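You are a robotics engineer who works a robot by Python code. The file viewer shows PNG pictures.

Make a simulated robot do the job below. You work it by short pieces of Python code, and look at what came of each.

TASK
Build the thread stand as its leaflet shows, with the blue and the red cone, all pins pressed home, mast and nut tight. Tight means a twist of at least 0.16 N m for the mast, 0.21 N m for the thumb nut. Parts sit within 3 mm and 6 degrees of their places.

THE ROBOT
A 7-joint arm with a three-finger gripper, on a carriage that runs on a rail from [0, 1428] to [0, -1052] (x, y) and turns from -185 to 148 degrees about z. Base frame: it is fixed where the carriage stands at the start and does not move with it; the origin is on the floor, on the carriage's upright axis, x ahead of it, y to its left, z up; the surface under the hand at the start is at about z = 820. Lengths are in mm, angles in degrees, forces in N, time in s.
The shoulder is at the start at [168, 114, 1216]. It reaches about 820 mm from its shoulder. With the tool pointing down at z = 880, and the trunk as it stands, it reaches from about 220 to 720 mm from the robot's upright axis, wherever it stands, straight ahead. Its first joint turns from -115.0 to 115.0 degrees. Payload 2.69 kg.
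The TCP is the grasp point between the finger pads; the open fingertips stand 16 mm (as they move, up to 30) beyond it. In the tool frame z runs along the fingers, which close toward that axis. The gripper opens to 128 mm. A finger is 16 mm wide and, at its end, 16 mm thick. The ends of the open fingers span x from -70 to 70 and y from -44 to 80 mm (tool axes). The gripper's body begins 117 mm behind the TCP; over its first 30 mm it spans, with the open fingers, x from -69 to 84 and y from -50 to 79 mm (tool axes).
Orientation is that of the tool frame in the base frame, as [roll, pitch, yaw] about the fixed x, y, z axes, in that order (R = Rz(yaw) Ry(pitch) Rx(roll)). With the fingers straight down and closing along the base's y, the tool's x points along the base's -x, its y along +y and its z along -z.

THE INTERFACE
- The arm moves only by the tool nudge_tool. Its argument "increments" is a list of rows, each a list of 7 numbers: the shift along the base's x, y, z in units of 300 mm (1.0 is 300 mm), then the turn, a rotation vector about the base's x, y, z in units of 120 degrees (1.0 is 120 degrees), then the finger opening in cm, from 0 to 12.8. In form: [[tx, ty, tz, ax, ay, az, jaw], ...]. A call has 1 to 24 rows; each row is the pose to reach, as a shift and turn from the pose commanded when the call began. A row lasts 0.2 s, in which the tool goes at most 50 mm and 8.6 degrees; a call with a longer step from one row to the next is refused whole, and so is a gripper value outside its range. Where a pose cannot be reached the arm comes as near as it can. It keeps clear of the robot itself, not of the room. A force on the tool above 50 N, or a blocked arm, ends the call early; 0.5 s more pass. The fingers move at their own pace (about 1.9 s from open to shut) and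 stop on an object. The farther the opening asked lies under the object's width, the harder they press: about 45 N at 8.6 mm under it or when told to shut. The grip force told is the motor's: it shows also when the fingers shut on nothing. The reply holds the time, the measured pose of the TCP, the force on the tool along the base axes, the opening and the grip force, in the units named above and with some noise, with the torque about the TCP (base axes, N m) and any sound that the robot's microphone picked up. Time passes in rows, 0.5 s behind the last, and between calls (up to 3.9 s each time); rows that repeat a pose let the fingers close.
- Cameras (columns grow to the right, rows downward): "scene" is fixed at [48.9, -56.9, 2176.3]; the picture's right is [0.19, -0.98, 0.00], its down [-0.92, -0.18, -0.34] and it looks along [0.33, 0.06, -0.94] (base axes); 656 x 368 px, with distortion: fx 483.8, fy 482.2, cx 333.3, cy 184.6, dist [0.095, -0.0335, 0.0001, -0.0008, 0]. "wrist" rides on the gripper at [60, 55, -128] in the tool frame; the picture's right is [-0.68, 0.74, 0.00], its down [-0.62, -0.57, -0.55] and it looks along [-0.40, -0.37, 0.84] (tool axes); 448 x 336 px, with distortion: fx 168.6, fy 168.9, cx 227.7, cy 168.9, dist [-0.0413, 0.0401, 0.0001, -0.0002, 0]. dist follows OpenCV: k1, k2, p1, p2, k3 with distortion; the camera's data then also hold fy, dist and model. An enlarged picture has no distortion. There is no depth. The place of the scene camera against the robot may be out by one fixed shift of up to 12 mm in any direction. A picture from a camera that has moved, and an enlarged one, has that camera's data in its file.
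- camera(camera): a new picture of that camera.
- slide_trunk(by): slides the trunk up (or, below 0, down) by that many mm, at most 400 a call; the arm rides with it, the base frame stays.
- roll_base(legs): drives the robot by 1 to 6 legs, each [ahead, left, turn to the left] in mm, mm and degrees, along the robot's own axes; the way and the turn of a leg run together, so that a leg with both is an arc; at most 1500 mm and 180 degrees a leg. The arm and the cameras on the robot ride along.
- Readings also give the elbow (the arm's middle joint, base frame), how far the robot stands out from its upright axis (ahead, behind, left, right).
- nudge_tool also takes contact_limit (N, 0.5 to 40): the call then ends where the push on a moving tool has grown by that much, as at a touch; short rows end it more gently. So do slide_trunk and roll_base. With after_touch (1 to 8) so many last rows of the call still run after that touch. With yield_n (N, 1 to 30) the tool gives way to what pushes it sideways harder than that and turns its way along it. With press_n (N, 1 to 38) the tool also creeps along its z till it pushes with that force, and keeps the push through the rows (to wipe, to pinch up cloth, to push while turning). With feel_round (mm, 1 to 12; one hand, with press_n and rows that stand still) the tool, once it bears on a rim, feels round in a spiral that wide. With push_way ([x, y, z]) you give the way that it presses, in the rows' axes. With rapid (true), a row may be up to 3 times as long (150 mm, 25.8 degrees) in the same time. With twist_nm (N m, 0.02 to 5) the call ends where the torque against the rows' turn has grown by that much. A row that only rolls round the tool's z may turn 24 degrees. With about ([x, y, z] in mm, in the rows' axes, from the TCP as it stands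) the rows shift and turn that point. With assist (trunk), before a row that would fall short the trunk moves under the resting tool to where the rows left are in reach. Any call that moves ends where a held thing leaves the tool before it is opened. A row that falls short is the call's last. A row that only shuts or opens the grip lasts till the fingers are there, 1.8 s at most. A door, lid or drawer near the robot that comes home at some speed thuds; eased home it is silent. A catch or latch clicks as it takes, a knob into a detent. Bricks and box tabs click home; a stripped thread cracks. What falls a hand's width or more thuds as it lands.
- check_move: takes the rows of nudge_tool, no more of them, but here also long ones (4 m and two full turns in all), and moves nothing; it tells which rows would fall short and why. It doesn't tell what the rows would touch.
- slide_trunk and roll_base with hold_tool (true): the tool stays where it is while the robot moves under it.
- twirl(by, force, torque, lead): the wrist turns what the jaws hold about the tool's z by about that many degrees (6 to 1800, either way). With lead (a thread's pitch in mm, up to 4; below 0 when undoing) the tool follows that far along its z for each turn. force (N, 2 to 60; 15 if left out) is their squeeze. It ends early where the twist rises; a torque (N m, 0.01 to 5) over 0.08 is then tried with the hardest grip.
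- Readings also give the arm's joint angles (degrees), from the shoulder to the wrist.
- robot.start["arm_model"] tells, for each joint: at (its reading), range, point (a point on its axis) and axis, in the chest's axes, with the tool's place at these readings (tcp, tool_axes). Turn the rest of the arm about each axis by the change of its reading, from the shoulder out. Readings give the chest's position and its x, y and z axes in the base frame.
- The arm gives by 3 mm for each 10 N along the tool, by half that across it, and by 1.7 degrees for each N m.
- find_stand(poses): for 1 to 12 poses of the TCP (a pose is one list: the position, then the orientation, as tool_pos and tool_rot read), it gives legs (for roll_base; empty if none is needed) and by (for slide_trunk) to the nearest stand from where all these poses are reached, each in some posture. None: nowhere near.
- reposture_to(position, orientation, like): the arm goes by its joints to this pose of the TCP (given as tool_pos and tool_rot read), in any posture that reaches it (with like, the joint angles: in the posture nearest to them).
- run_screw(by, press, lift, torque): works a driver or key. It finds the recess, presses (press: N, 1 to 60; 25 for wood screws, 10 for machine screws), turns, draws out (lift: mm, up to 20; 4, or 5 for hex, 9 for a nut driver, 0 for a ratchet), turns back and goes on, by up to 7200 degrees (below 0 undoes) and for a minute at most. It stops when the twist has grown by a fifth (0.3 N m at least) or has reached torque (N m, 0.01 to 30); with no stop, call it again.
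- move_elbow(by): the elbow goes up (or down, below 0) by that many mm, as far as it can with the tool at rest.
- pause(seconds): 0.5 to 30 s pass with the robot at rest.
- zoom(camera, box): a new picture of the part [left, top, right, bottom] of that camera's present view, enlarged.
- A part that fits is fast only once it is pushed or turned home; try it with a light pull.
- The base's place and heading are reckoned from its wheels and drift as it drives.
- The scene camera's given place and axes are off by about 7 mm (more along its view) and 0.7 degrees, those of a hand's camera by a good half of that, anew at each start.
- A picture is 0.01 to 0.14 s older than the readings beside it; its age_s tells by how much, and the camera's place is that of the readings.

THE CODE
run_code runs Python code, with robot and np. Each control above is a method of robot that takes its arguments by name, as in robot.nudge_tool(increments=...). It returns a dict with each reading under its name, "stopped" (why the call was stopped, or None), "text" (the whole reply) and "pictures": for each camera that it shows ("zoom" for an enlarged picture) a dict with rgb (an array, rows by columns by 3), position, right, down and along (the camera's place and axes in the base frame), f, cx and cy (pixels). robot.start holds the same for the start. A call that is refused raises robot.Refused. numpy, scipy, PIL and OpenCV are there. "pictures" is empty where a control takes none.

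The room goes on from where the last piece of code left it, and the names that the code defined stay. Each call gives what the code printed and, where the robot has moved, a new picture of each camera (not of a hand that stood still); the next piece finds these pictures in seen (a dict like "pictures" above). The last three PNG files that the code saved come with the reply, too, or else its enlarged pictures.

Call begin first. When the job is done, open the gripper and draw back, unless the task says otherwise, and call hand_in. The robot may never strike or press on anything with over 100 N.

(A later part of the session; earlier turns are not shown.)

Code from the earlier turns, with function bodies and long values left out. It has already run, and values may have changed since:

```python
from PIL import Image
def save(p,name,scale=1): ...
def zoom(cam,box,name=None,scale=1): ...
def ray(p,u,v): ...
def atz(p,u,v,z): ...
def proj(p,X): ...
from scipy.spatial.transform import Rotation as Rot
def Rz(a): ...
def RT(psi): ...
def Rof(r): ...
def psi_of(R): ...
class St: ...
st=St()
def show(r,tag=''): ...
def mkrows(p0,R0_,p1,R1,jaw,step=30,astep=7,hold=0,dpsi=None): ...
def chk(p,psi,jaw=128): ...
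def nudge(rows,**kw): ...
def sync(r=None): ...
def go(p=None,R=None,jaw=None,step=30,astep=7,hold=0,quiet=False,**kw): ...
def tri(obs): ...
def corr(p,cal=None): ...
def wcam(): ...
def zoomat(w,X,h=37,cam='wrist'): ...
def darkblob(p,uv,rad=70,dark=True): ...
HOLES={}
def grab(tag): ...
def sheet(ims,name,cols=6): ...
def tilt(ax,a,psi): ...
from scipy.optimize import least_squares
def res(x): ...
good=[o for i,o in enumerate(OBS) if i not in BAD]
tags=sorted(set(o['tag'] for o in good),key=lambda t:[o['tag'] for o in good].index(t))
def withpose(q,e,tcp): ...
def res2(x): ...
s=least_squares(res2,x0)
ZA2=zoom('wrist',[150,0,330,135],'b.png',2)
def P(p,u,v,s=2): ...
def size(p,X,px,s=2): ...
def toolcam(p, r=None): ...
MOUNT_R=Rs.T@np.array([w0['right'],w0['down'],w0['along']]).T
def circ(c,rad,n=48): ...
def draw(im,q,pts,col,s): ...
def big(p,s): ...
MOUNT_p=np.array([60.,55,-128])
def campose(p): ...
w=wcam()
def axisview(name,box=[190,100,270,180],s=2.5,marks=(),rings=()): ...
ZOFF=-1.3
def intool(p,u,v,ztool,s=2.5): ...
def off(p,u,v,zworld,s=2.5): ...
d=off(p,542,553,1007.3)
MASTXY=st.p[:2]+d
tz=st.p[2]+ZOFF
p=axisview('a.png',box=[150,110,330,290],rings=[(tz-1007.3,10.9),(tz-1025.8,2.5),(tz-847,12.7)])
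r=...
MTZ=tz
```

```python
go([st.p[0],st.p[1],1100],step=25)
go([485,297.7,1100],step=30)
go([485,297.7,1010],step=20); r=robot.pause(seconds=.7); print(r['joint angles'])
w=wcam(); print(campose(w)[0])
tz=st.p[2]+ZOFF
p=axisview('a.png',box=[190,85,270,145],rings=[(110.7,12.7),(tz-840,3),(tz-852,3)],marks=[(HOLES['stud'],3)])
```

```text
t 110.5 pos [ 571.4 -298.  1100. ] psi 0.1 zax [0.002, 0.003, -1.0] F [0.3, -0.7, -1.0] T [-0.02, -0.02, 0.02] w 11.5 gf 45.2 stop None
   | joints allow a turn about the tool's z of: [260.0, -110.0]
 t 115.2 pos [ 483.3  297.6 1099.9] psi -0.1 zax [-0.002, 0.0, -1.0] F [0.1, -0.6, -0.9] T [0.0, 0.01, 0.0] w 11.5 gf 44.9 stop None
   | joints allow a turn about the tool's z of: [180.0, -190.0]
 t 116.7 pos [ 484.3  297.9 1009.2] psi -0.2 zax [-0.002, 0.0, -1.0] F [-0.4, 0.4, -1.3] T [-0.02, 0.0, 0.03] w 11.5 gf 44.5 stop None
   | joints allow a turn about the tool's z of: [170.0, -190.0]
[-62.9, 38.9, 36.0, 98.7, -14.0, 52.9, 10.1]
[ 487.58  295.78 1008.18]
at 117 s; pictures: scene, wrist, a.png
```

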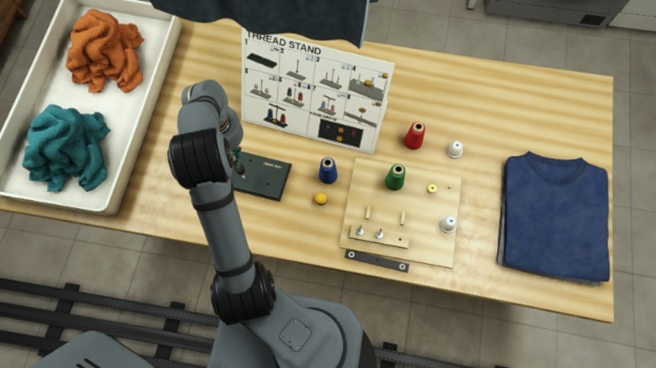

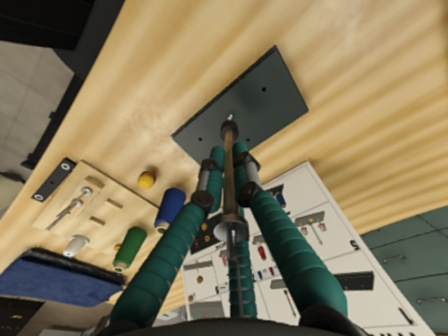

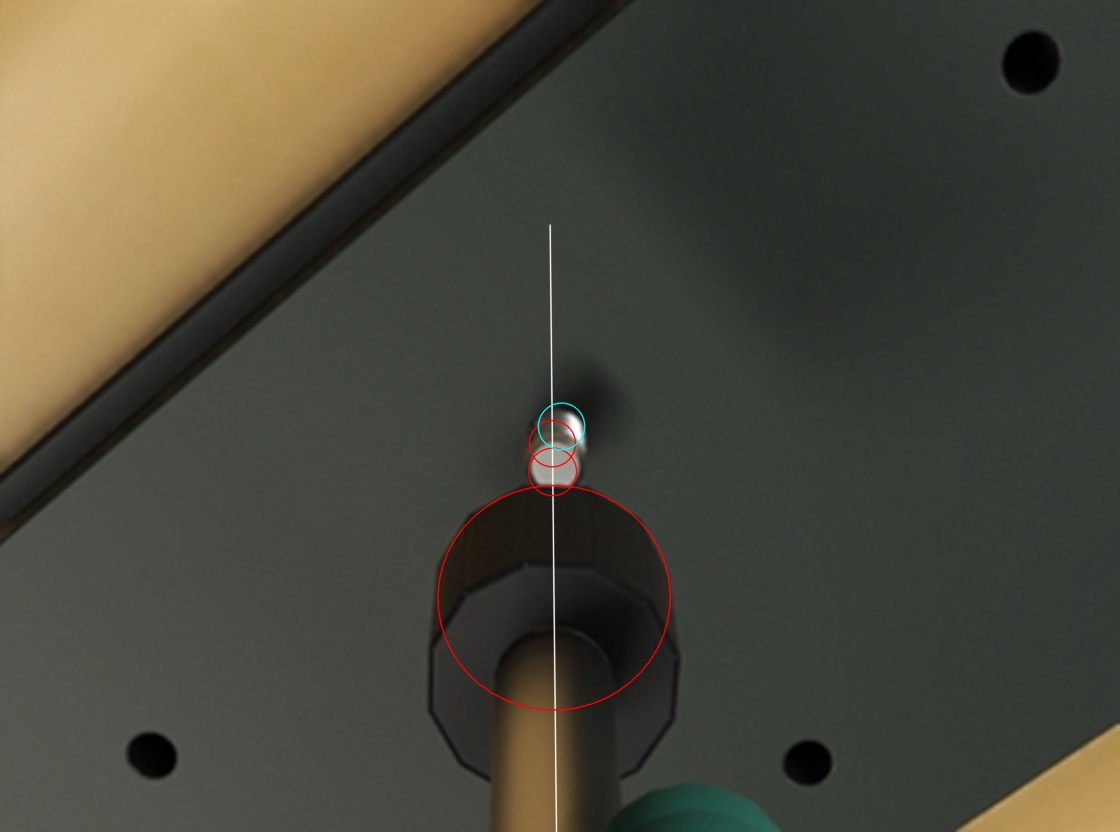

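```python
def locate(names=('hB','hC','hR'),usez=True,verbose=True):
    w=wcam(); ob=[]
    for n in names:
        p=zoomat(w,HOLES[n])
        if p is None: continue
        b=darkblob(p,proj(corr(p),HOLES[n]),rad=40)
        if b is not None: ob.append((n,p,b[0]))
    def f(x):
        R=Rot.from_rotvec(x[3:],degrees=True).as_matrix()@st.R; out=[]
        for n,p,uv in ob:
            X=R.T@(HOLES[n]-x[:3]); q=toolcam(p)
            out+=list((proj(q,X)-uv)/q['f']*((X-q['position'])@q['along'])/0.1)
        return np.r_[out,x[3:]/0.15,(x[2]-st.p[2]-ZOFF)/0.7]
    s_=least_squares(f,np.r_[st.p,0,0,0])
    if verbose: print('TCP',s_.x[:3],'minus cmd',s_.x[:3]-st.p,'rot',s_.x[3:],'res',s_.fun)
    return s_.x[:3],Rot.from_rotvec(s_.x[3:],degrees=True).as_matrix()@st.R
Pt,Rt=locate()
foot=Pt+Rt@[0,0,110.7]; print(foot,HOLES['stud'], off(p,554,466,852))
d=HOLES['stud'][:2]-foot[:2]
go([st.p[0]+d[0],st.p[1]+d[1],972],step=10); robot.pause(seconds=.5)
Pt,Rt=locate()
foot=Pt+Rt@[0,0,110.7]; print(foot,HOLES['stud'])
p=axisview('a.png',box=[170,75,290,165],rings=[(110.7,12.7)],marks=[(HOLES['stud'],3)])
```

```text
TCP [ 486.76  296.79 1008.48] minus cmd [ 1.76 -0.91 -1.52] rot [ 0.02 -0.01 -0.04] res [ 0.02 -0.19  0.07  0.07 -0.09  0.09  0.14 -0.06 -0.28 -0.32]
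[486.78 296.83 897.78] [486.35 297.74 839.99] [-0.37  0.65]
 t 118.6 pos [483.2 297.9 971.9] psi -0.2 zax [-0.002, 0.0, -1.0] F [-0.8, -0.5, -0.9] T [0.01, 0.01, 0.0] w 11.5 gf 44.7 stop None
   | joints allow a turn about the tool's z of: [170.0, -200.0]
TCP [485.64 298.02 970.33] minus cmd [ 1.07 -0.59 -1.67] rot [ 0.02  0.02 -0.04] res [ 0.42  0.12 -0.71 -0.06  0.29 -0.1   0.11  0.15 -0.26 -0.53]
[485.6  298.05 859.63] [486.35 297.74 839.99]
at 119 s; pictures: scene, wrist, a.png
```

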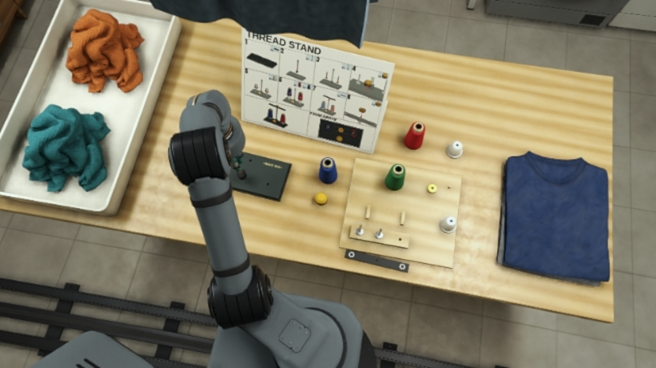

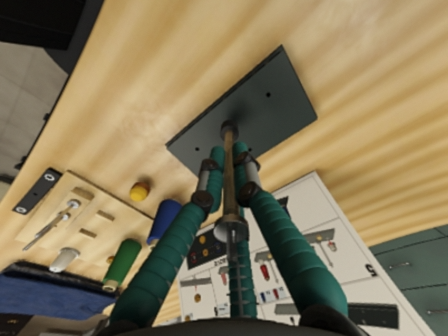

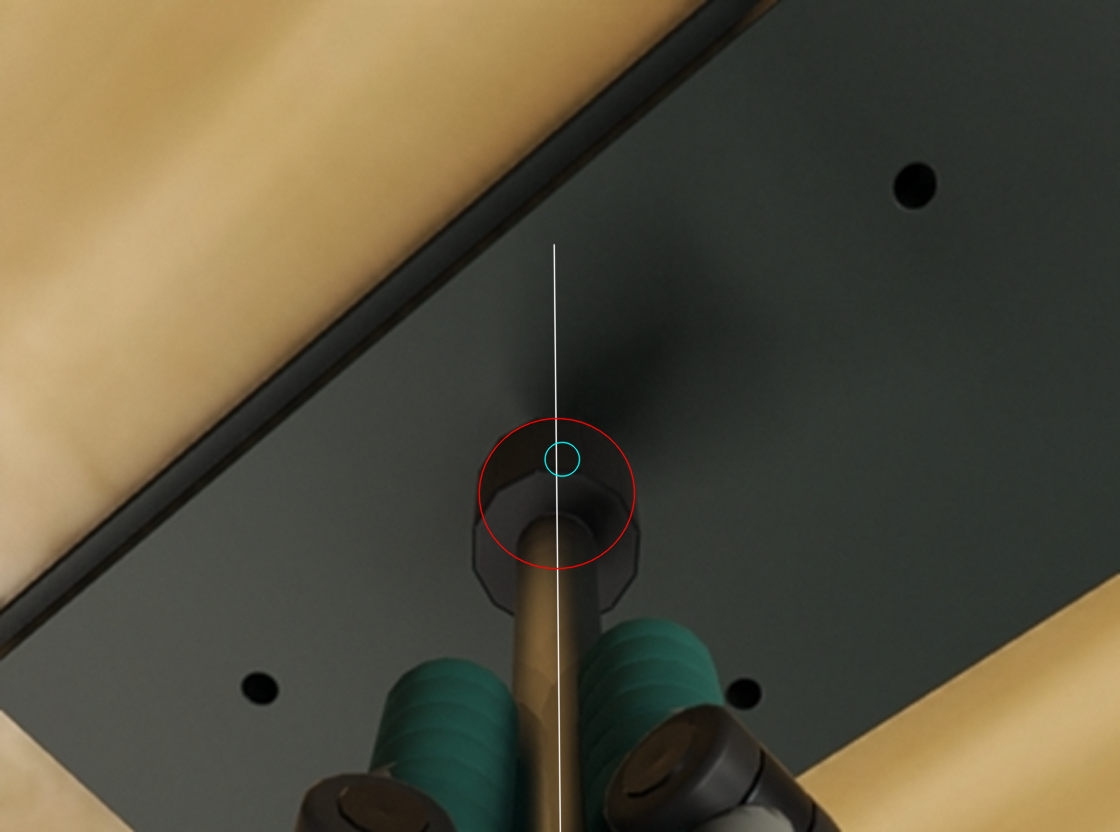

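```python
d=HOLES['stud'][:2]-foot[:2]
go([st.p[0]+d[0],st.p[1]+d[1],968],step=4)
Pt,Rt=locate()
XY=st.p[:2].copy()
r=go([*XY,950],step=1,contact_limit=3)
r=robot.pause(seconds=.7); show(r)
Pt,Rt=locate(); print('foot',Pt+Rt@[0,0,110.7])
p=axisview('a.png',box=[190,95,270,155],rings=[(110.7,12.7)])
```

```text
t 119.7 pos [484.5 298.4 967.5] psi -0.2 zax [-0.002, 0.0, -1.0] F [-0.6, -0.4, -1.4] T [0.01, 0.0, 0.03] w 11.5 gf 44.4 stop None
   | joints allow a turn about the tool's z of: [170.0, -200.0]
TCP [486.64 298.29 966.49] minus cmd [ 1.31 -0.01 -1.51] rot [ 0.01  0.03 -0.04] res [ 0.51  0.26 -0.98 -0.07  0.47 -0.22  0.04  0.2  -0.26 -0.3 ]
STOP t 122.7 pos [485.8 298.4 957.5] psi -0.2 zax [-0.002, 0.0, -1.0] F [0.0, -0.2, 0.1] T [-0.03, 0.04, -0.01] w 11.5 gf 44.6 stop stopped in row 13: the force on the tool changed by as much as was asked; the commanded pose now lies on the row's line, as far along as the tool got
   | joints allow a turn about the tool's z of: [170.0, -200.0]
   | stopped in row 13: the force on the tool changed by as much as was asked; the commanded pose now lies on the row's line, as far along as the tool got
 t 123.4 pos [485.8 298.4 957.5] psi -0.2 zax [-0.002, -0.002, -1.0] F [-0.9, -0.5, -0.1] T [-0.01, 0.02, -0.03] w 11.5 gf 44.1 stop None
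   | mean force: [-0.29, -0.18, 0.44]
TCP [486.53 296.81 955.01] minus cmd [ 0.73 -1.59 -2.49] rot [ 0.05 -0.08  0.03] res [ 3.32  0.31 -4.43  1.75  1.11 -2.2   0.35 -0.53  0.18 -1.71]
foot [486.49 296.91 844.31]
at 123 s; pictures: scene, wrist, a.png
```

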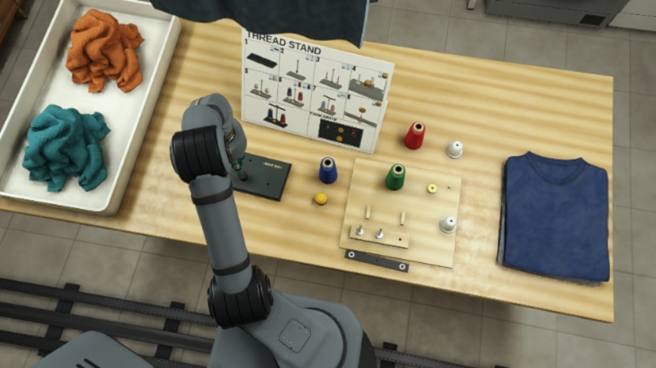

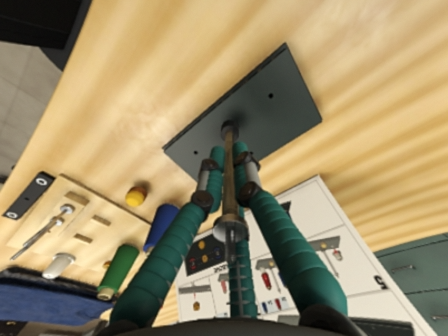

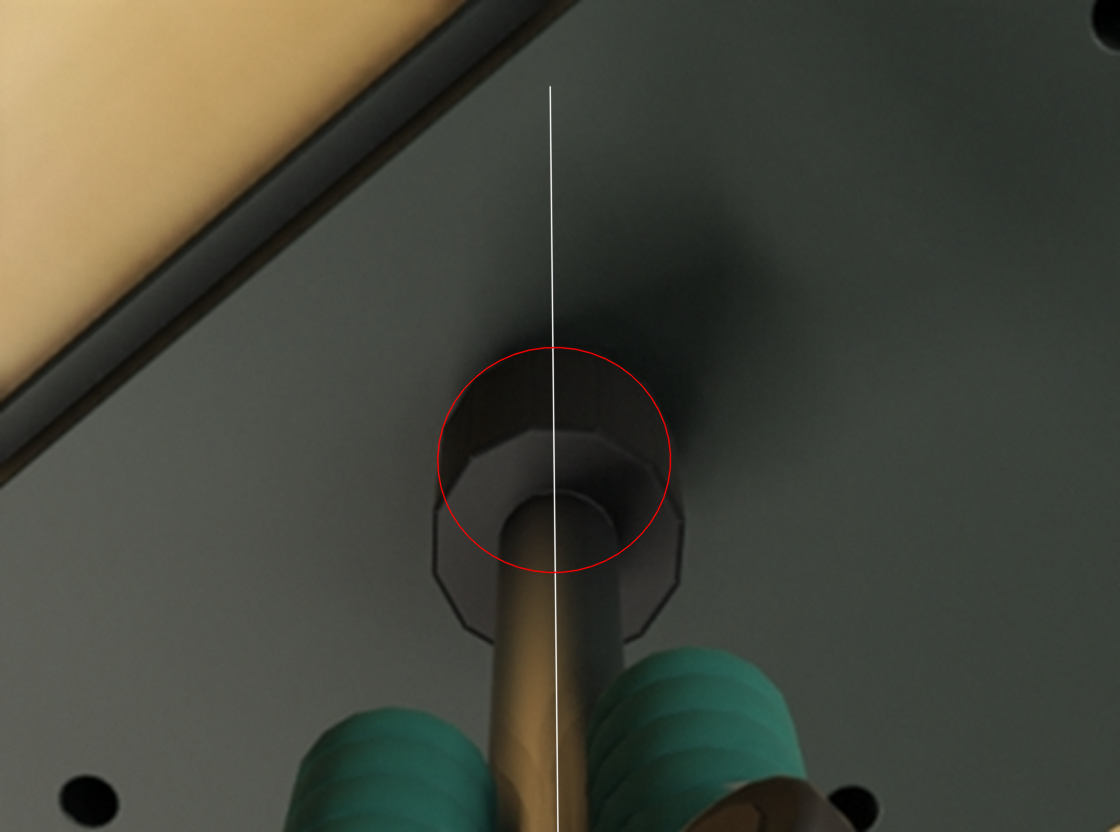

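```python
rows=[[0,0,0,0,0,0,0]]*3+[[0,0,0,0,0,-k*8/120,0] for k in range(1,16)]
r=nudge(rows,press_n=4,twist_nm=0.1); sync(); show(r); print(r['joint angles'])
r=robot.pause(seconds=.7); show(r); st.r=r; sync()
p=axisview('a.png',box=[170,80,290,170],rings=[(110.7,12.7)])
```

```text
t 127.5 pos [485.8 298.3 957. ] psi -120.3 zax [-0.002, 0.003, -1.0] F [0.0, -1.7, 2.1] T [-0.02, 0.01, 0.02] w 11.5 gf 44.2 stop None
   | joints allow a turn about the tool's z of: [50.0, -320.0]
[-76.9, 56.5, 47.2, 91.2, -12.5, 48.4, 127.9]
 t 128.2 pos [485.8 298.3 957. ] psi -120.3 zax [-0.002, 0.003, -1.0] F [0.5, -0.7, 3.3] T [-0.03, 0.05, 0.05] w 11.5 gf 44.7 stop None
   | mean force: [0.22, -1.58, 2.64]
at 128 s; pictures: scene, wrist, a.png
```

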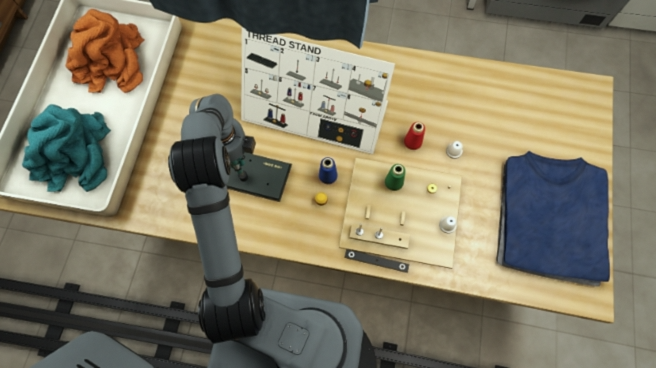

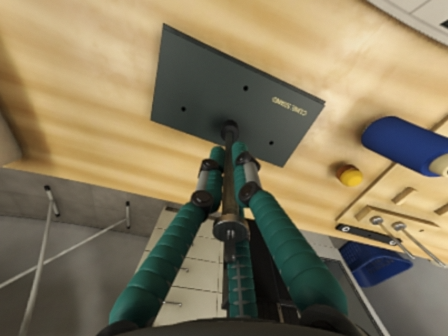

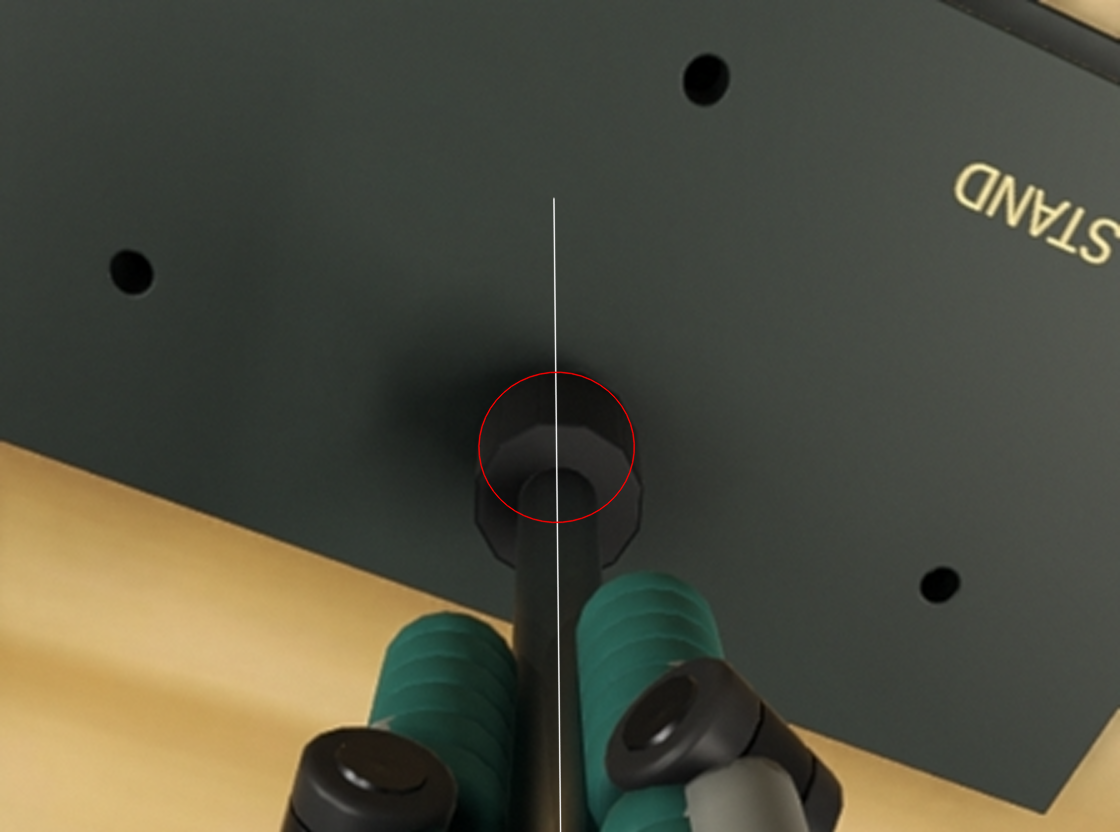

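```python
r=robot.twirl(by=720,force=20,torque=0.22,lead=1.0); st.r=r; sync(); st.jaw=r['width']; show(r); print(r['joint angles'])
p=axisview('a.png',box=[150,90,330,290],rings=[(110.7,12.7),(MTZ-1007.3,10.9)])
```

```text
t 169.9 pos [484.4 297.2 951.8] psi -120.3 zax [-0.002, 0.007, -1.0] F [-0.7, 0.2, 0.7] T [-0.01, -0.04, -0.03] w 18.4 gf 0.0 stop None
   | mean force: [-0.03, 0.45, -0.26]
   | fingers rolled: 720.0
   | strokes: 5
[-60.1, 35.4, 42.8, 102.7, -9.7, 40.1, 134.0]
at 170 s; pictures: scene, wrist, a.png
```

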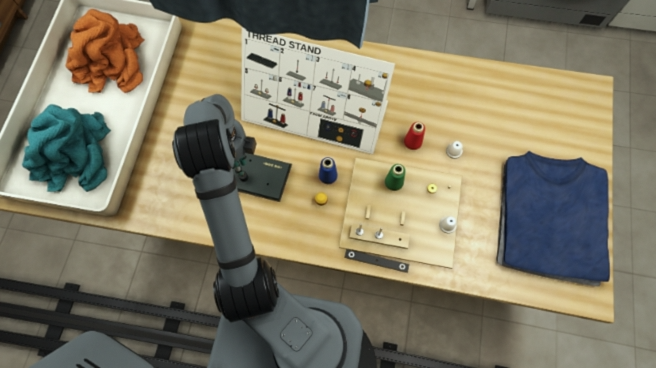

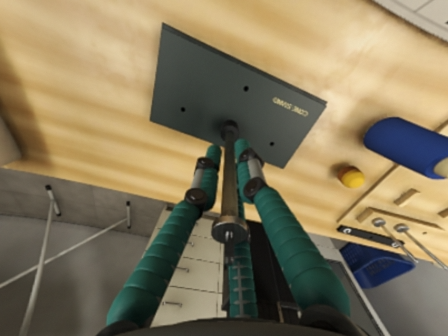

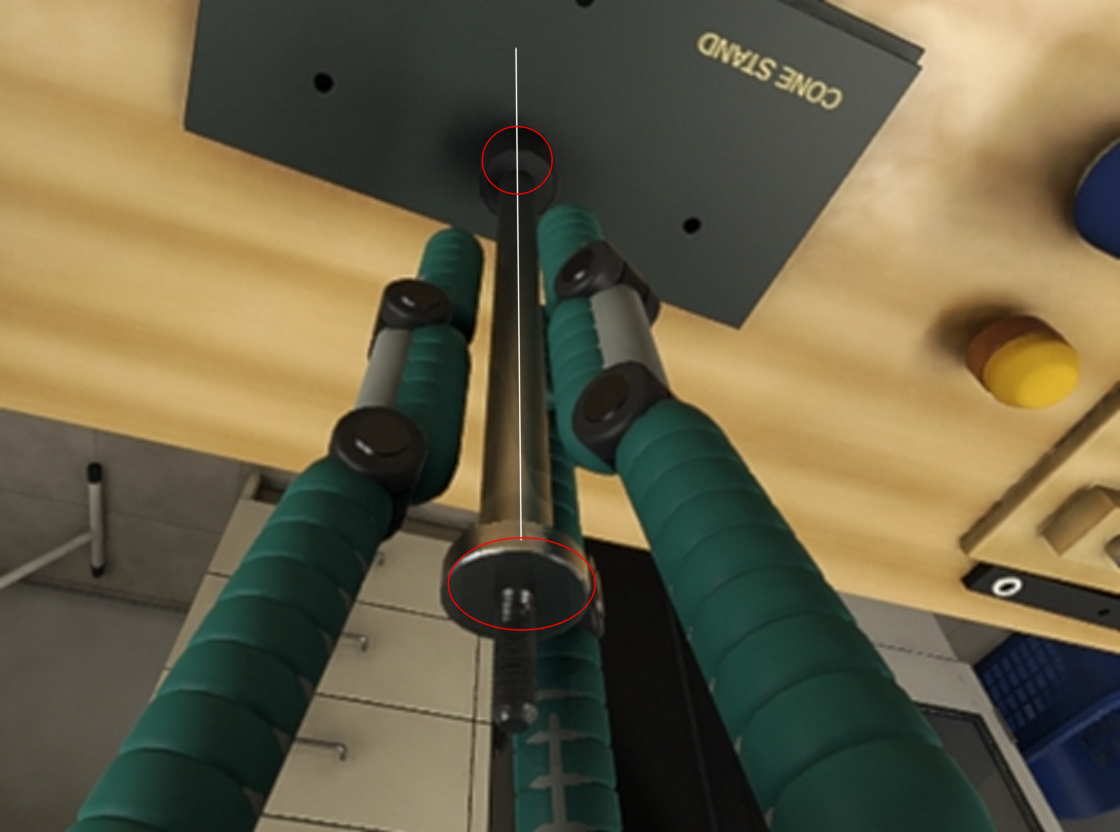

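```python
Pt,Rt=locate()
r=robot.twirl(by=1440,force=20,torque=0.22,lead=1.0); st.r=r; sync(); st.jaw=r['width']; show(r); print(r['joint angles'])
Pt,Rt=locate()
p=axisview('a.png',box=[150,90,330,290],rings=[(110.7,12.7),(MTZ-1007.3,10.9)])
p=axisview('b.png',box=[190,95,270,155],rings=[(Pt[2]-840,12.7)])
```

```text
TCP [485.57 297.08 950.52] minus cmd [ 1.17 -0.12 -1.28] rot [0.   0.02 0.04] res [-0.28  0.24  0.06 -0.64  0.22  0.4   0.03  0.14  0.29  0.02]
 t 236.7 pos [484.8 297.4 947.8] psi 14.9 zax [-0.003, -0.001, -1.0] F [-0.2, -0.9, 0.4] T [0.01, 0.01, 0.03] w 18.4 gf 0.0 stop the twist at the wrist rose to the torque asked for
   | mean force: [0.0, 0.24, 0.28]
   | fingers rolled: 588.0
   | strokes: 8
   | stopped: the twist at the wrist rose to the torque asked for
[-32.3, -3.8, 40.8, 108.6, -8.9, 35.8, 11.8]
TCP [493.17 302.46 944.04] minus cmd [ 8.37  5.06 -3.76] rot [-1.39  2.85  0.94] res [-36.66  -1.42  50.38 -24.71 -13.69  25.86  -9.3   19.01   6.29  -3.52]
at 237 s; pictures: scene, wrist, a.png, b.png
```

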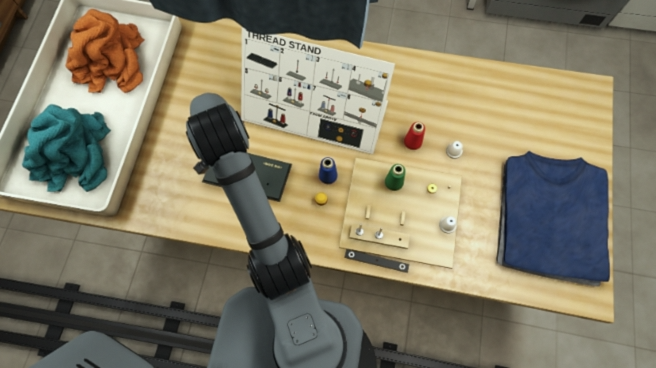

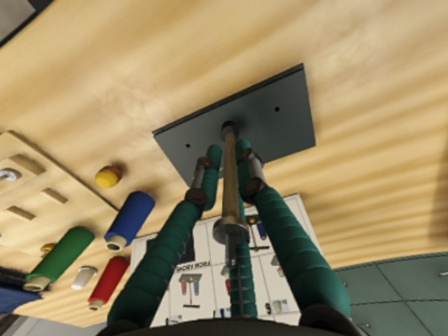

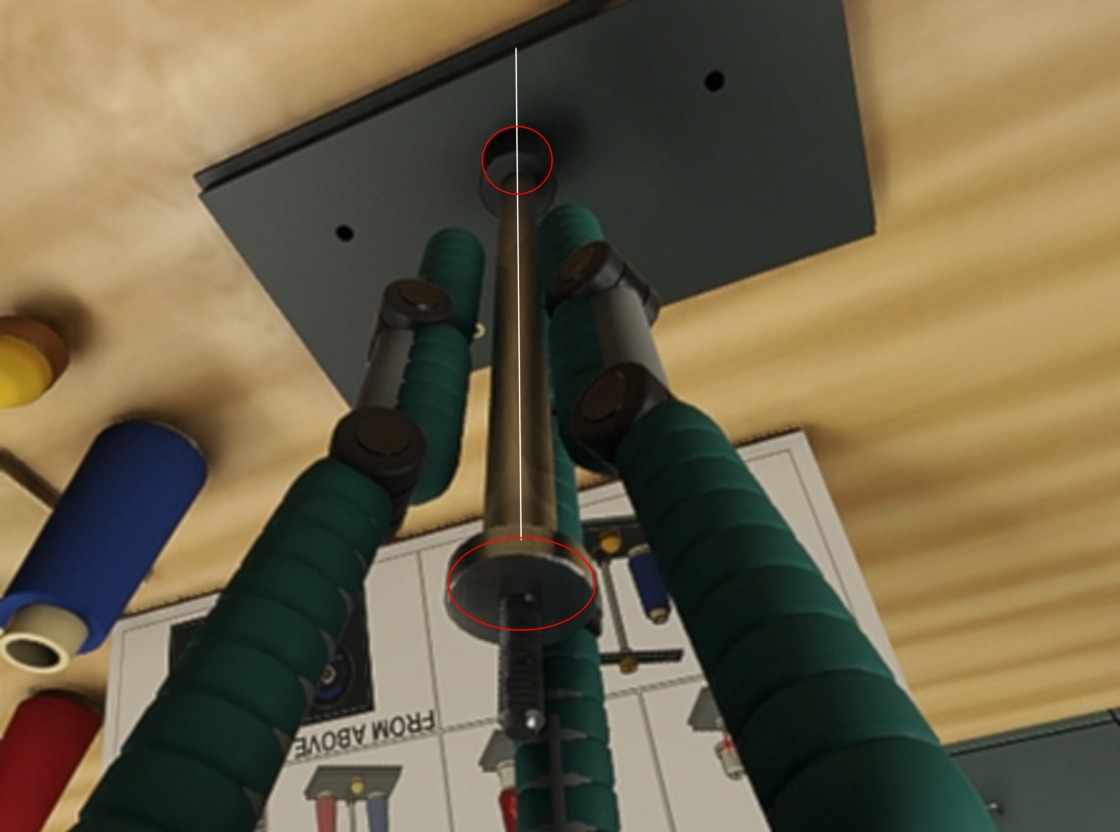

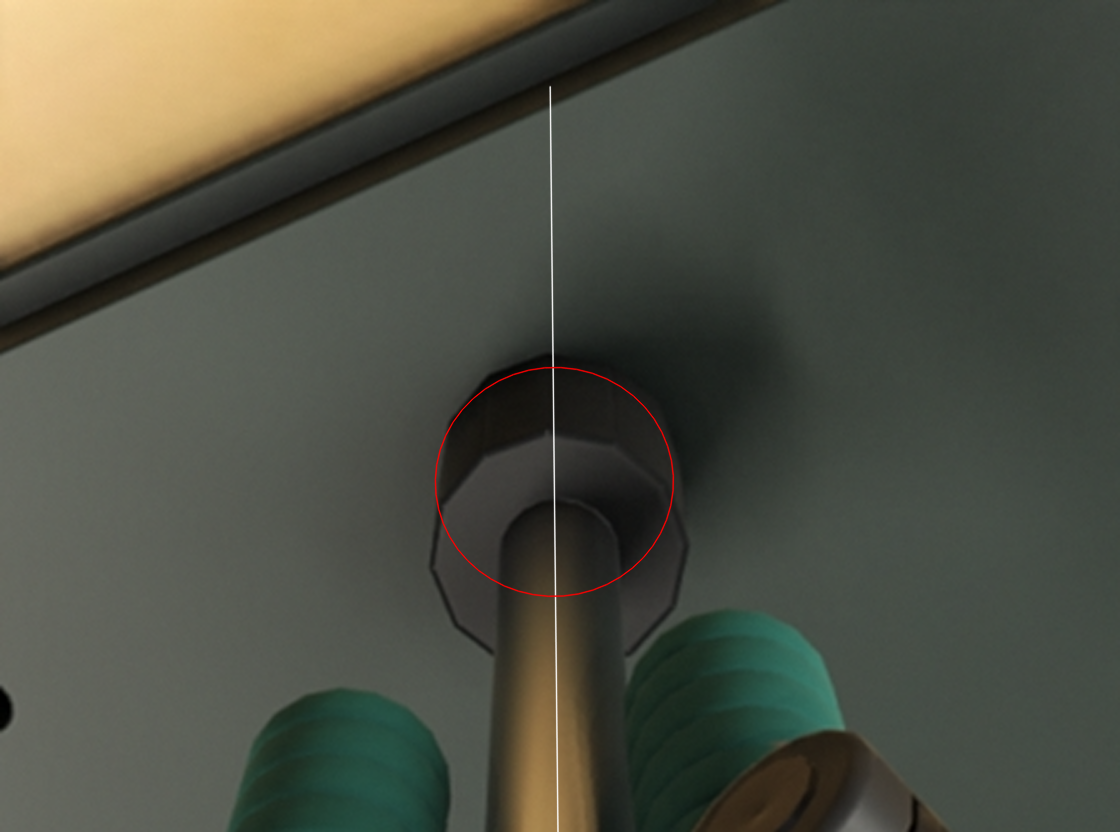

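```python
Pt,Rt=locate(('hB','hR'))
def meanFT(n=6):
    F=[];Tq=[]
    for i in range(n):
        r=robot.pause(seconds=.5); F.append([float(x) for x in r['text'].split('mean force: [')[1].split(']')[0].split(',')]); Tq.append(r['torque'])
    st.r=r
    return np.mean(F,0),np.mean(Tq,0)
print(robot.pause(seconds=.5).keys())
F0,T0=meanFT(); print(F0,T0)
go(jaw=0,hold=2)
F,Tq=meanFT(4); print(F,Tq.round(3).tolist())
psi=psi_of(st.R)
for k in range(1,12):
    go(R=Rz(-1)@st.R,quiet=True)
    F,Tq=meanFT(4); print(k,F,(Tq-T0).round(3).tolist(),'psi %.1f'%psi_of(Rof(st.r)))
    if abs(Tq[2]-T0[2])>0.21: break
```

```text
TCP [486.91 297.3  947.67] minus cmd [ 2.11 -0.1  -0.13] rot [-0.04  0.    0.03] res [-0.35  0.28  0.35 -0.15 -0.28  0.02  0.22  1.67]
dict_keys(['stopped', 'text', 'time', 'tool_pos', 'tool_rot', 'ft_force', 'mean force', 'torque', 'width', 'grasp_force', 'joint angles', 'elbow', 'trunk travel left (down, up)', 'robot x, y, heading', 'stands out', 'chest position', 'chest axes', 'pictures'])
[0.03 0.07 0.06] [0.   0.01 0.  ]
 t 241.6 pos [484.7 297.5 947.7] psi 14.9 zax [-0.005, -0.001, -1.0] F [0.1, 0.9, -0.3] T [-0.02, -0.03, -0.01] w 11.6 gf 44.6 stop None
   | mean force: [0.02, 0.3, -0.08]
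   | joints allow a turn about the tool's z of: [170.0, -190.0]
[0.04 0.12 0.2 ] [-0.008, -0.018, 0.005]
1 [-0.01 -0.14  0.03] [0.009, 0.01, 0.227] psi 14.2
at 246 s; pictures: scene, wrist, 298_zoom.png, 299_zoom.png
```

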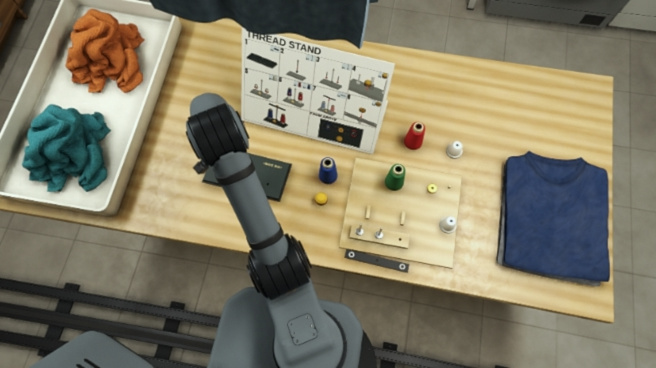

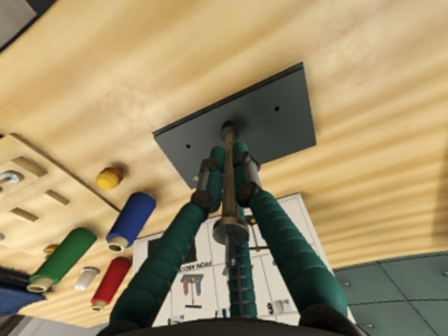

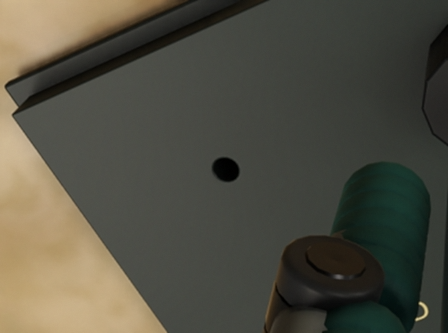

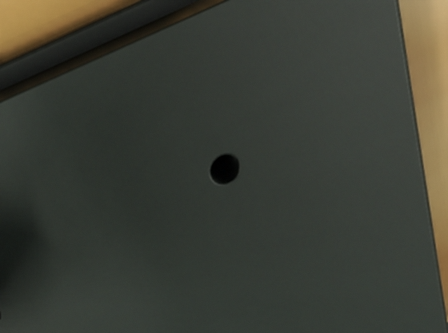

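```python
go(jaw=50,hold=2)
go([st.p[0],st.p[1],1100],R=15,step=20,contact_limit=4)
p=axisview('a.png',box=[185,95,275,163],marks=[([*HOLES['stud'][:2],1019.3],10.9),([*HOLES['stud'][:2],840],12.7)])
go([400,-62,1100],R=0,step=35)
go([385,-62.5,1000],R=0,step=25); r=robot.pause(seconds=.5); print(r['joint angles'])
PA=zoom('wrist',[165,75,295,172],'b.png',2.5)
```

```text
t 247.4 pos [484.8 297.4 947.7] psi 14.0 zax [-0.006, 0.0, -1.0] F [0.2, 1.2, -0.6] T [0.01, 0.01, 0.02] w 49.6 gf 0.4 stop None
   | mean force: [-0.1, -0.2, -0.18]
   | joints allow a turn about the tool's z of: [170.0, -190.0]
 t 254.0 pos [ 484.7  297.6 1102.2] psi 15.0 zax [-0.003, -0.001, -1.0] F [-0.7, 0.5, 0.7] T [-0.03, -0.02, 0.01] w 49.6 gf 0.4 stop None
   | joints allow a turn about the tool's z of: [180.0, -180.0]
 t 256.8 pos [ 399.3  -61.4 1100. ] psi 0.2 zax [-0.003, -0.0, -1.0] F [0.3, 0.2, 0.3] T [-0.02, 0.0, -0.01] w 49.6 gf 0.1 stop None
   | joints allow a turn about the tool's z of: [220.0, -170.0]
 t 258.4 pos [ 385.   -62.2 1002.3] psi 0.2 zax [-0.002, -0.0, -1.0] F [-0.4, -0.1, 0.0] T [0.01, -0.05, -0.04] w 49.6 gf 0.1 stop None
   | joints allow a turn about the tool's z of: [220.0, -130.0]
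[-17.6, 49.3, 12.5, 147.8, -6.3, 23.0, -37.2]
at 259 s; pictures: scene, wrist, a.png, b.png
```

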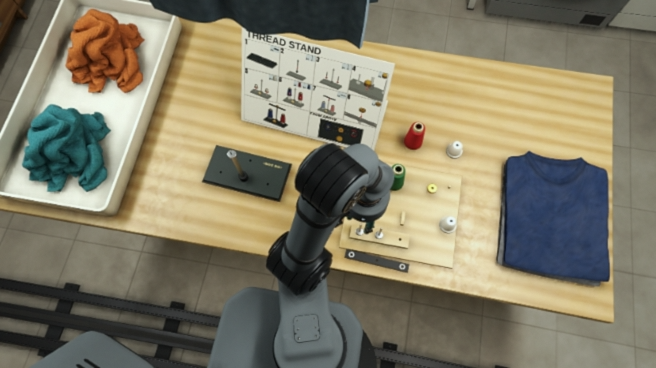

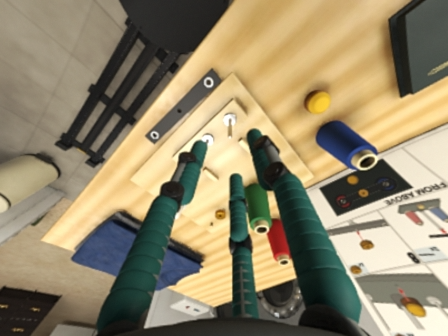

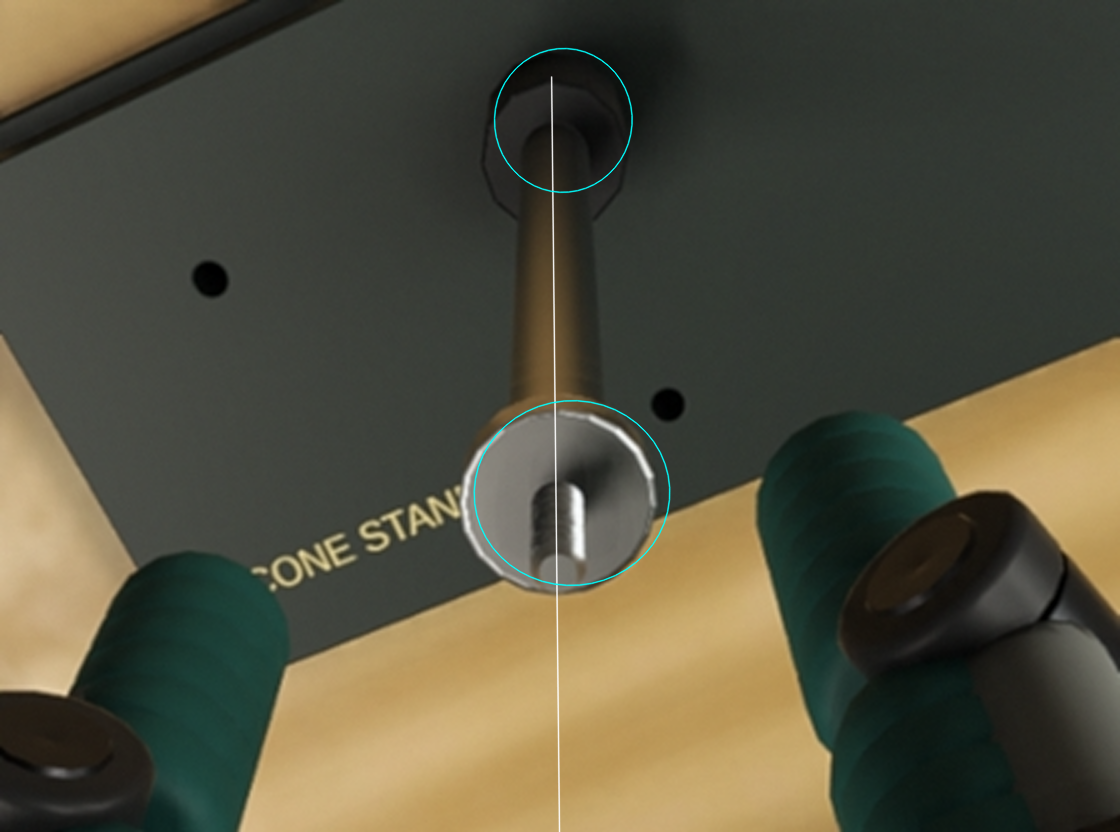

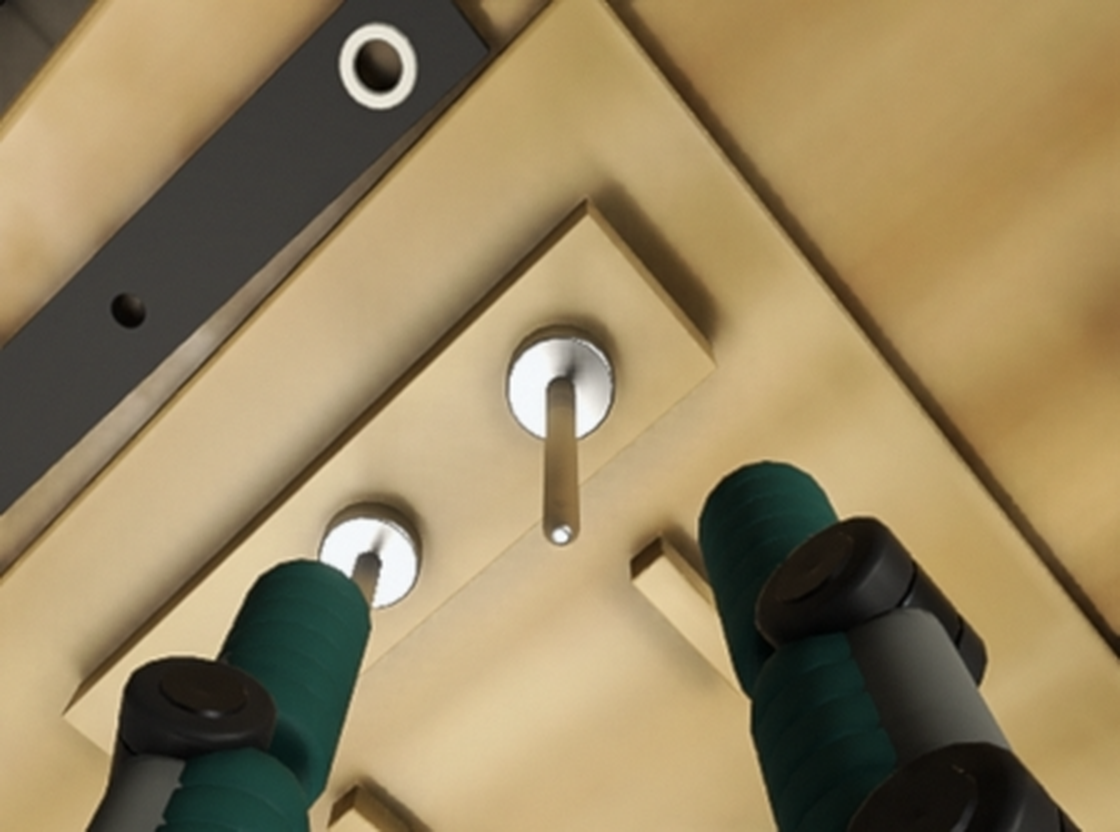

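```python
X,e=tri([P(ZA2,473,245),P(PA,560,388,2.5)]);print('collar',X,e,size(PA,X,108,2.5)); PIN1=X
X,e=tri([P(ZA2,496,237),P(PA,561,531,2.5)]);print('top',X,e,size(PA,X,36,2.5))
X,e=tri([P(ZA2,364,361),P(PA,370,562,2.5)]);print('collar2',X,e); PIN2=X
X,e=tri([P(ZA2,377,56),P(PA,378,66,2.5)]);print('eye',X,e)
X,e=tri([P(ZA2,233,218),P(PA,128,311,2.5)]);print('barC',X,e)
X,e=tri([P(ZA2,495,138),P(PA,587,212,2.5)]);print('block corner',X,e)
print(campose(PA)[0],st.p)
for p_ in [(385,-62,880),(385,-117,880),(318,-123,850)]:
    print(p_,chk(p_,0,30))
print(st.r['trunk travel left (down, up)'])
```

```text
collar [386.43 -62.24 849.96] [0.53, 0.53] 21.55570258503588
top [386.85 -61.97 922.63] [0.2, 0.2] 5.664502627131006
collar2 [ 386.63 -116.86  851.6 ] [0.62, 0.62]
eye [322.12 -51.33 827.33] [0.38, 0.38]
barC [ 318.91 -123.08  827.97] [0.42, 0.42]
block corner [367.2  -36.92 841.76] [0.35, 0.35]
[ 387.23  -62.2  1000.83] [ 385.   -62.5 1000. ]
(385, -62, 880) every row is in reach
(385, -117, 880) every row is in reach
(318, -123, 850) every row is in reach
[-834.0, 156.0]
at 259 s; pictures: scene, wrist
```

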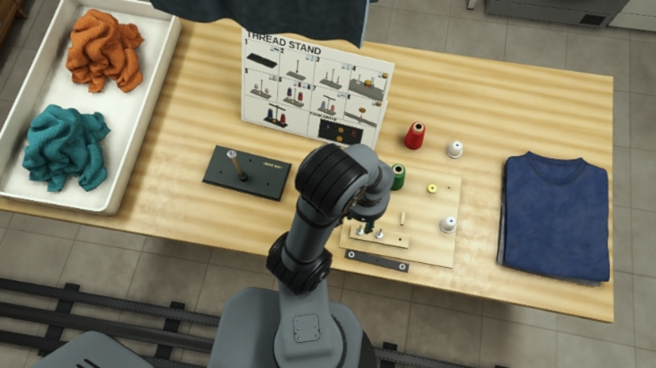

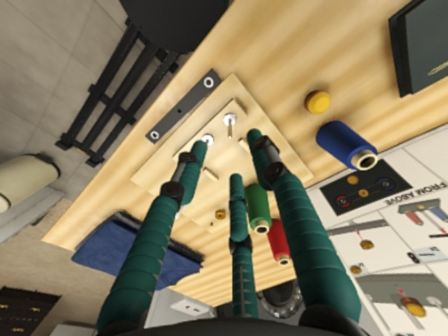

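```python
def ztrue():
    w=wcam(); r=st.r
    return (campose(w)[0][2]+r['tool_pos'][2]-1.2)/2
ZOFF=0.8
d=off(PA,560,388,850); print(d, off(PA,561,531,922.6))
XY=st.p[:2]+d
go([*XY,965],jaw=30,step=15)
r=go([*XY,903],step=15,contact_limit=3); r=robot.pause(seconds=.5); st.r=r; print(r['joint angles'],r['trunk travel left (down, up)'])
tz=ztrue(); print(tz)
p=axisview('a.png',box=[180,110,290,210],rings=[(tz-850,10.9),(tz-922.6,3)])
```

```text
[0.44 0.67] [0.21 0.55]
 t 260.0 pos [384.6 -61.6 967.5] psi 0.2 zax [-0.003, -0.0, -1.0] F [-0.2, -0.2, 0.3] T [0.06, 0.0, -0.02] w 29.8 gf 0.0 stop None
   | joints allow a turn about the tool's z of: [220.0, -130.0]
 t 262.8 pos [385.3 -61.6 903.9] psi 0.3 zax [-0.003, -0.0, -1.0] F [-0.3, -1.1, -0.5] T [0.0, 0.0, 0.03] w 29.8 gf 0.0 stop None
   | joints allow a turn about the tool's z of: [360.0, -290.0]
[-34.0, 71.2, 38.8, 140.2, -7.4, 1.4, -30.6] [-832.0, 158.0]
902.87810912
at 263 s; pictures: scene, wrist, a.png
```

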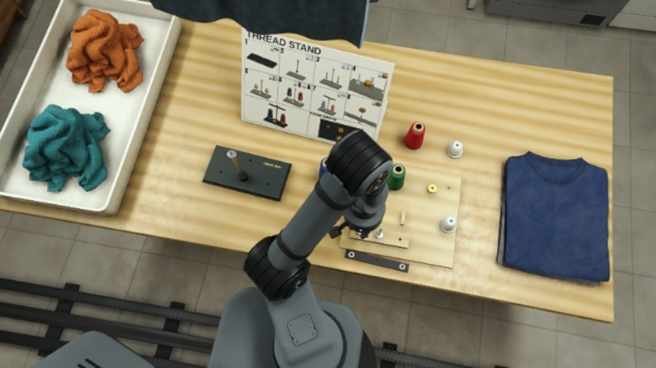

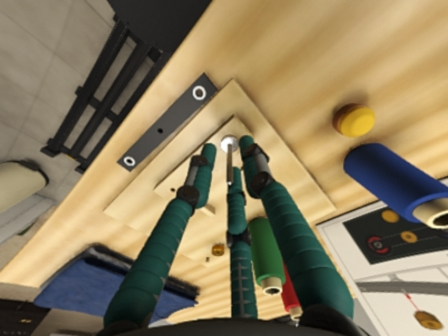

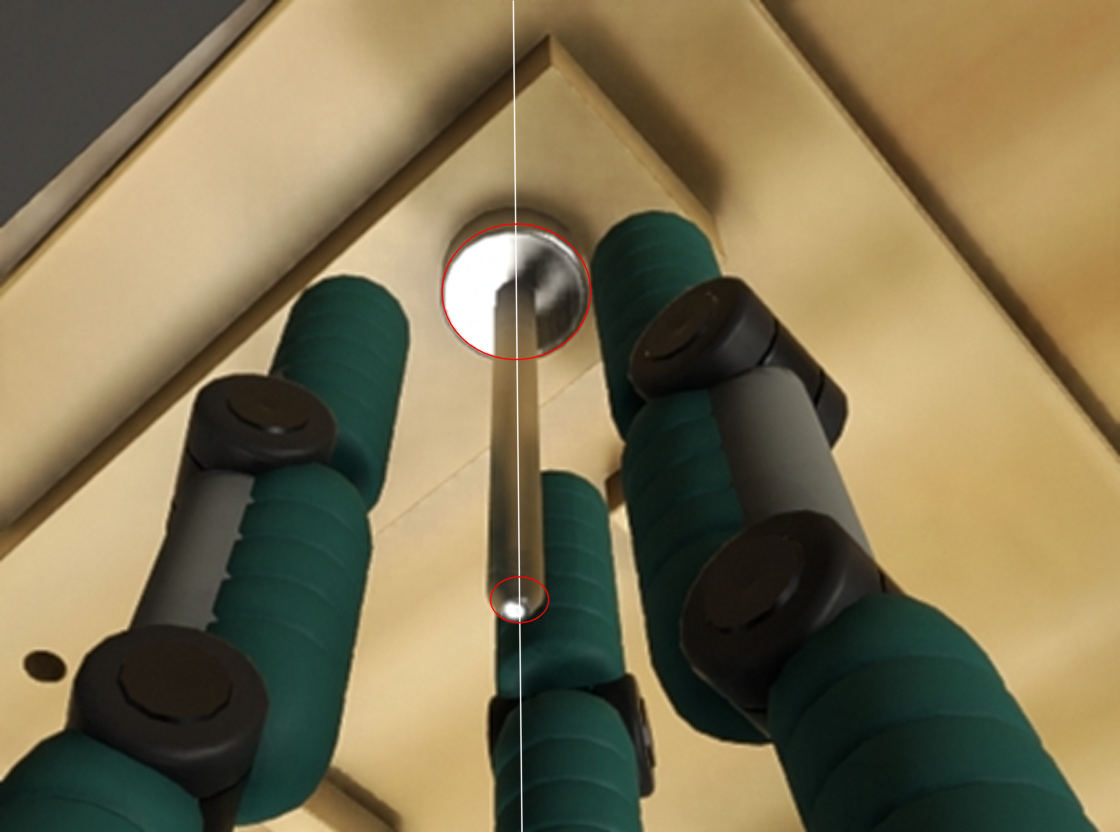

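```python
go(jaw=12,hold=1,quiet=True)
r=go(jaw=0,hold=2)
PZ=tz-850
r=go(st.p+[0,0,30],step=5,contact_limit=15)
r=go(st.p+[0,0,40],step=15); r=robot.pause(seconds=.7); show(r); print(r['joint angles'])
p=axisview('a.png',box=[180,110,290,210],rings=[(PZ,10.9),(PZ-72.6,3)])
zoom('scene',[335,195,425,280],'b.png',1.5)
```

```text
t 265.7 pos [385.3 -62.2 903. ] psi 0.2 zax [-0.002, -0.0, -1.0] F [-0.3, 0.0, -0.1] T [0.0, 0.01, -0.04] w 5.5 gf 43.4 stop None
   | mean force: [0.05, 0.21, 0.18]
   | joints allow a turn about the tool's z of: [360.0, -300.0]
 t 267.4 pos [383.8 -60.4 933.4] psi 0.3 zax [-0.002, -0.0, -1.0] F [0.1, 0.5, -0.9] T [0.01, 0.04, -0.01] w 5.5 gf 43.0 stop None
   | joints allow a turn about the tool's z of: [210.0, -150.0]
 t 268.4 pos [383.4 -61.4 975.4] psi 0.3 zax [-0.002, -0.0, -1.0] F [0.6, 1.0, -0.3] T [-0.03, -0.02, 0.0] w 5.5 gf 43.4 stop None
   | joints allow a turn about the tool's z of: [220.0, -130.0]
 t 269.1 pos [383.4 -61.4 975.3] psi 0.2 zax [-0.002, -0.0, -1.0] F [0.1, -0.5, -0.1] T [0.03, 0.0, 0.01] w 5.5 gf 43.5 stop None
   | mean force: [0.14, 0.2, -0.38]
[-29.2, 65.5, 19.5, 142.5, -5.8, 21.0, -41.3]
at 269 s; pictures: scene, wrist, a.png, b.png
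```

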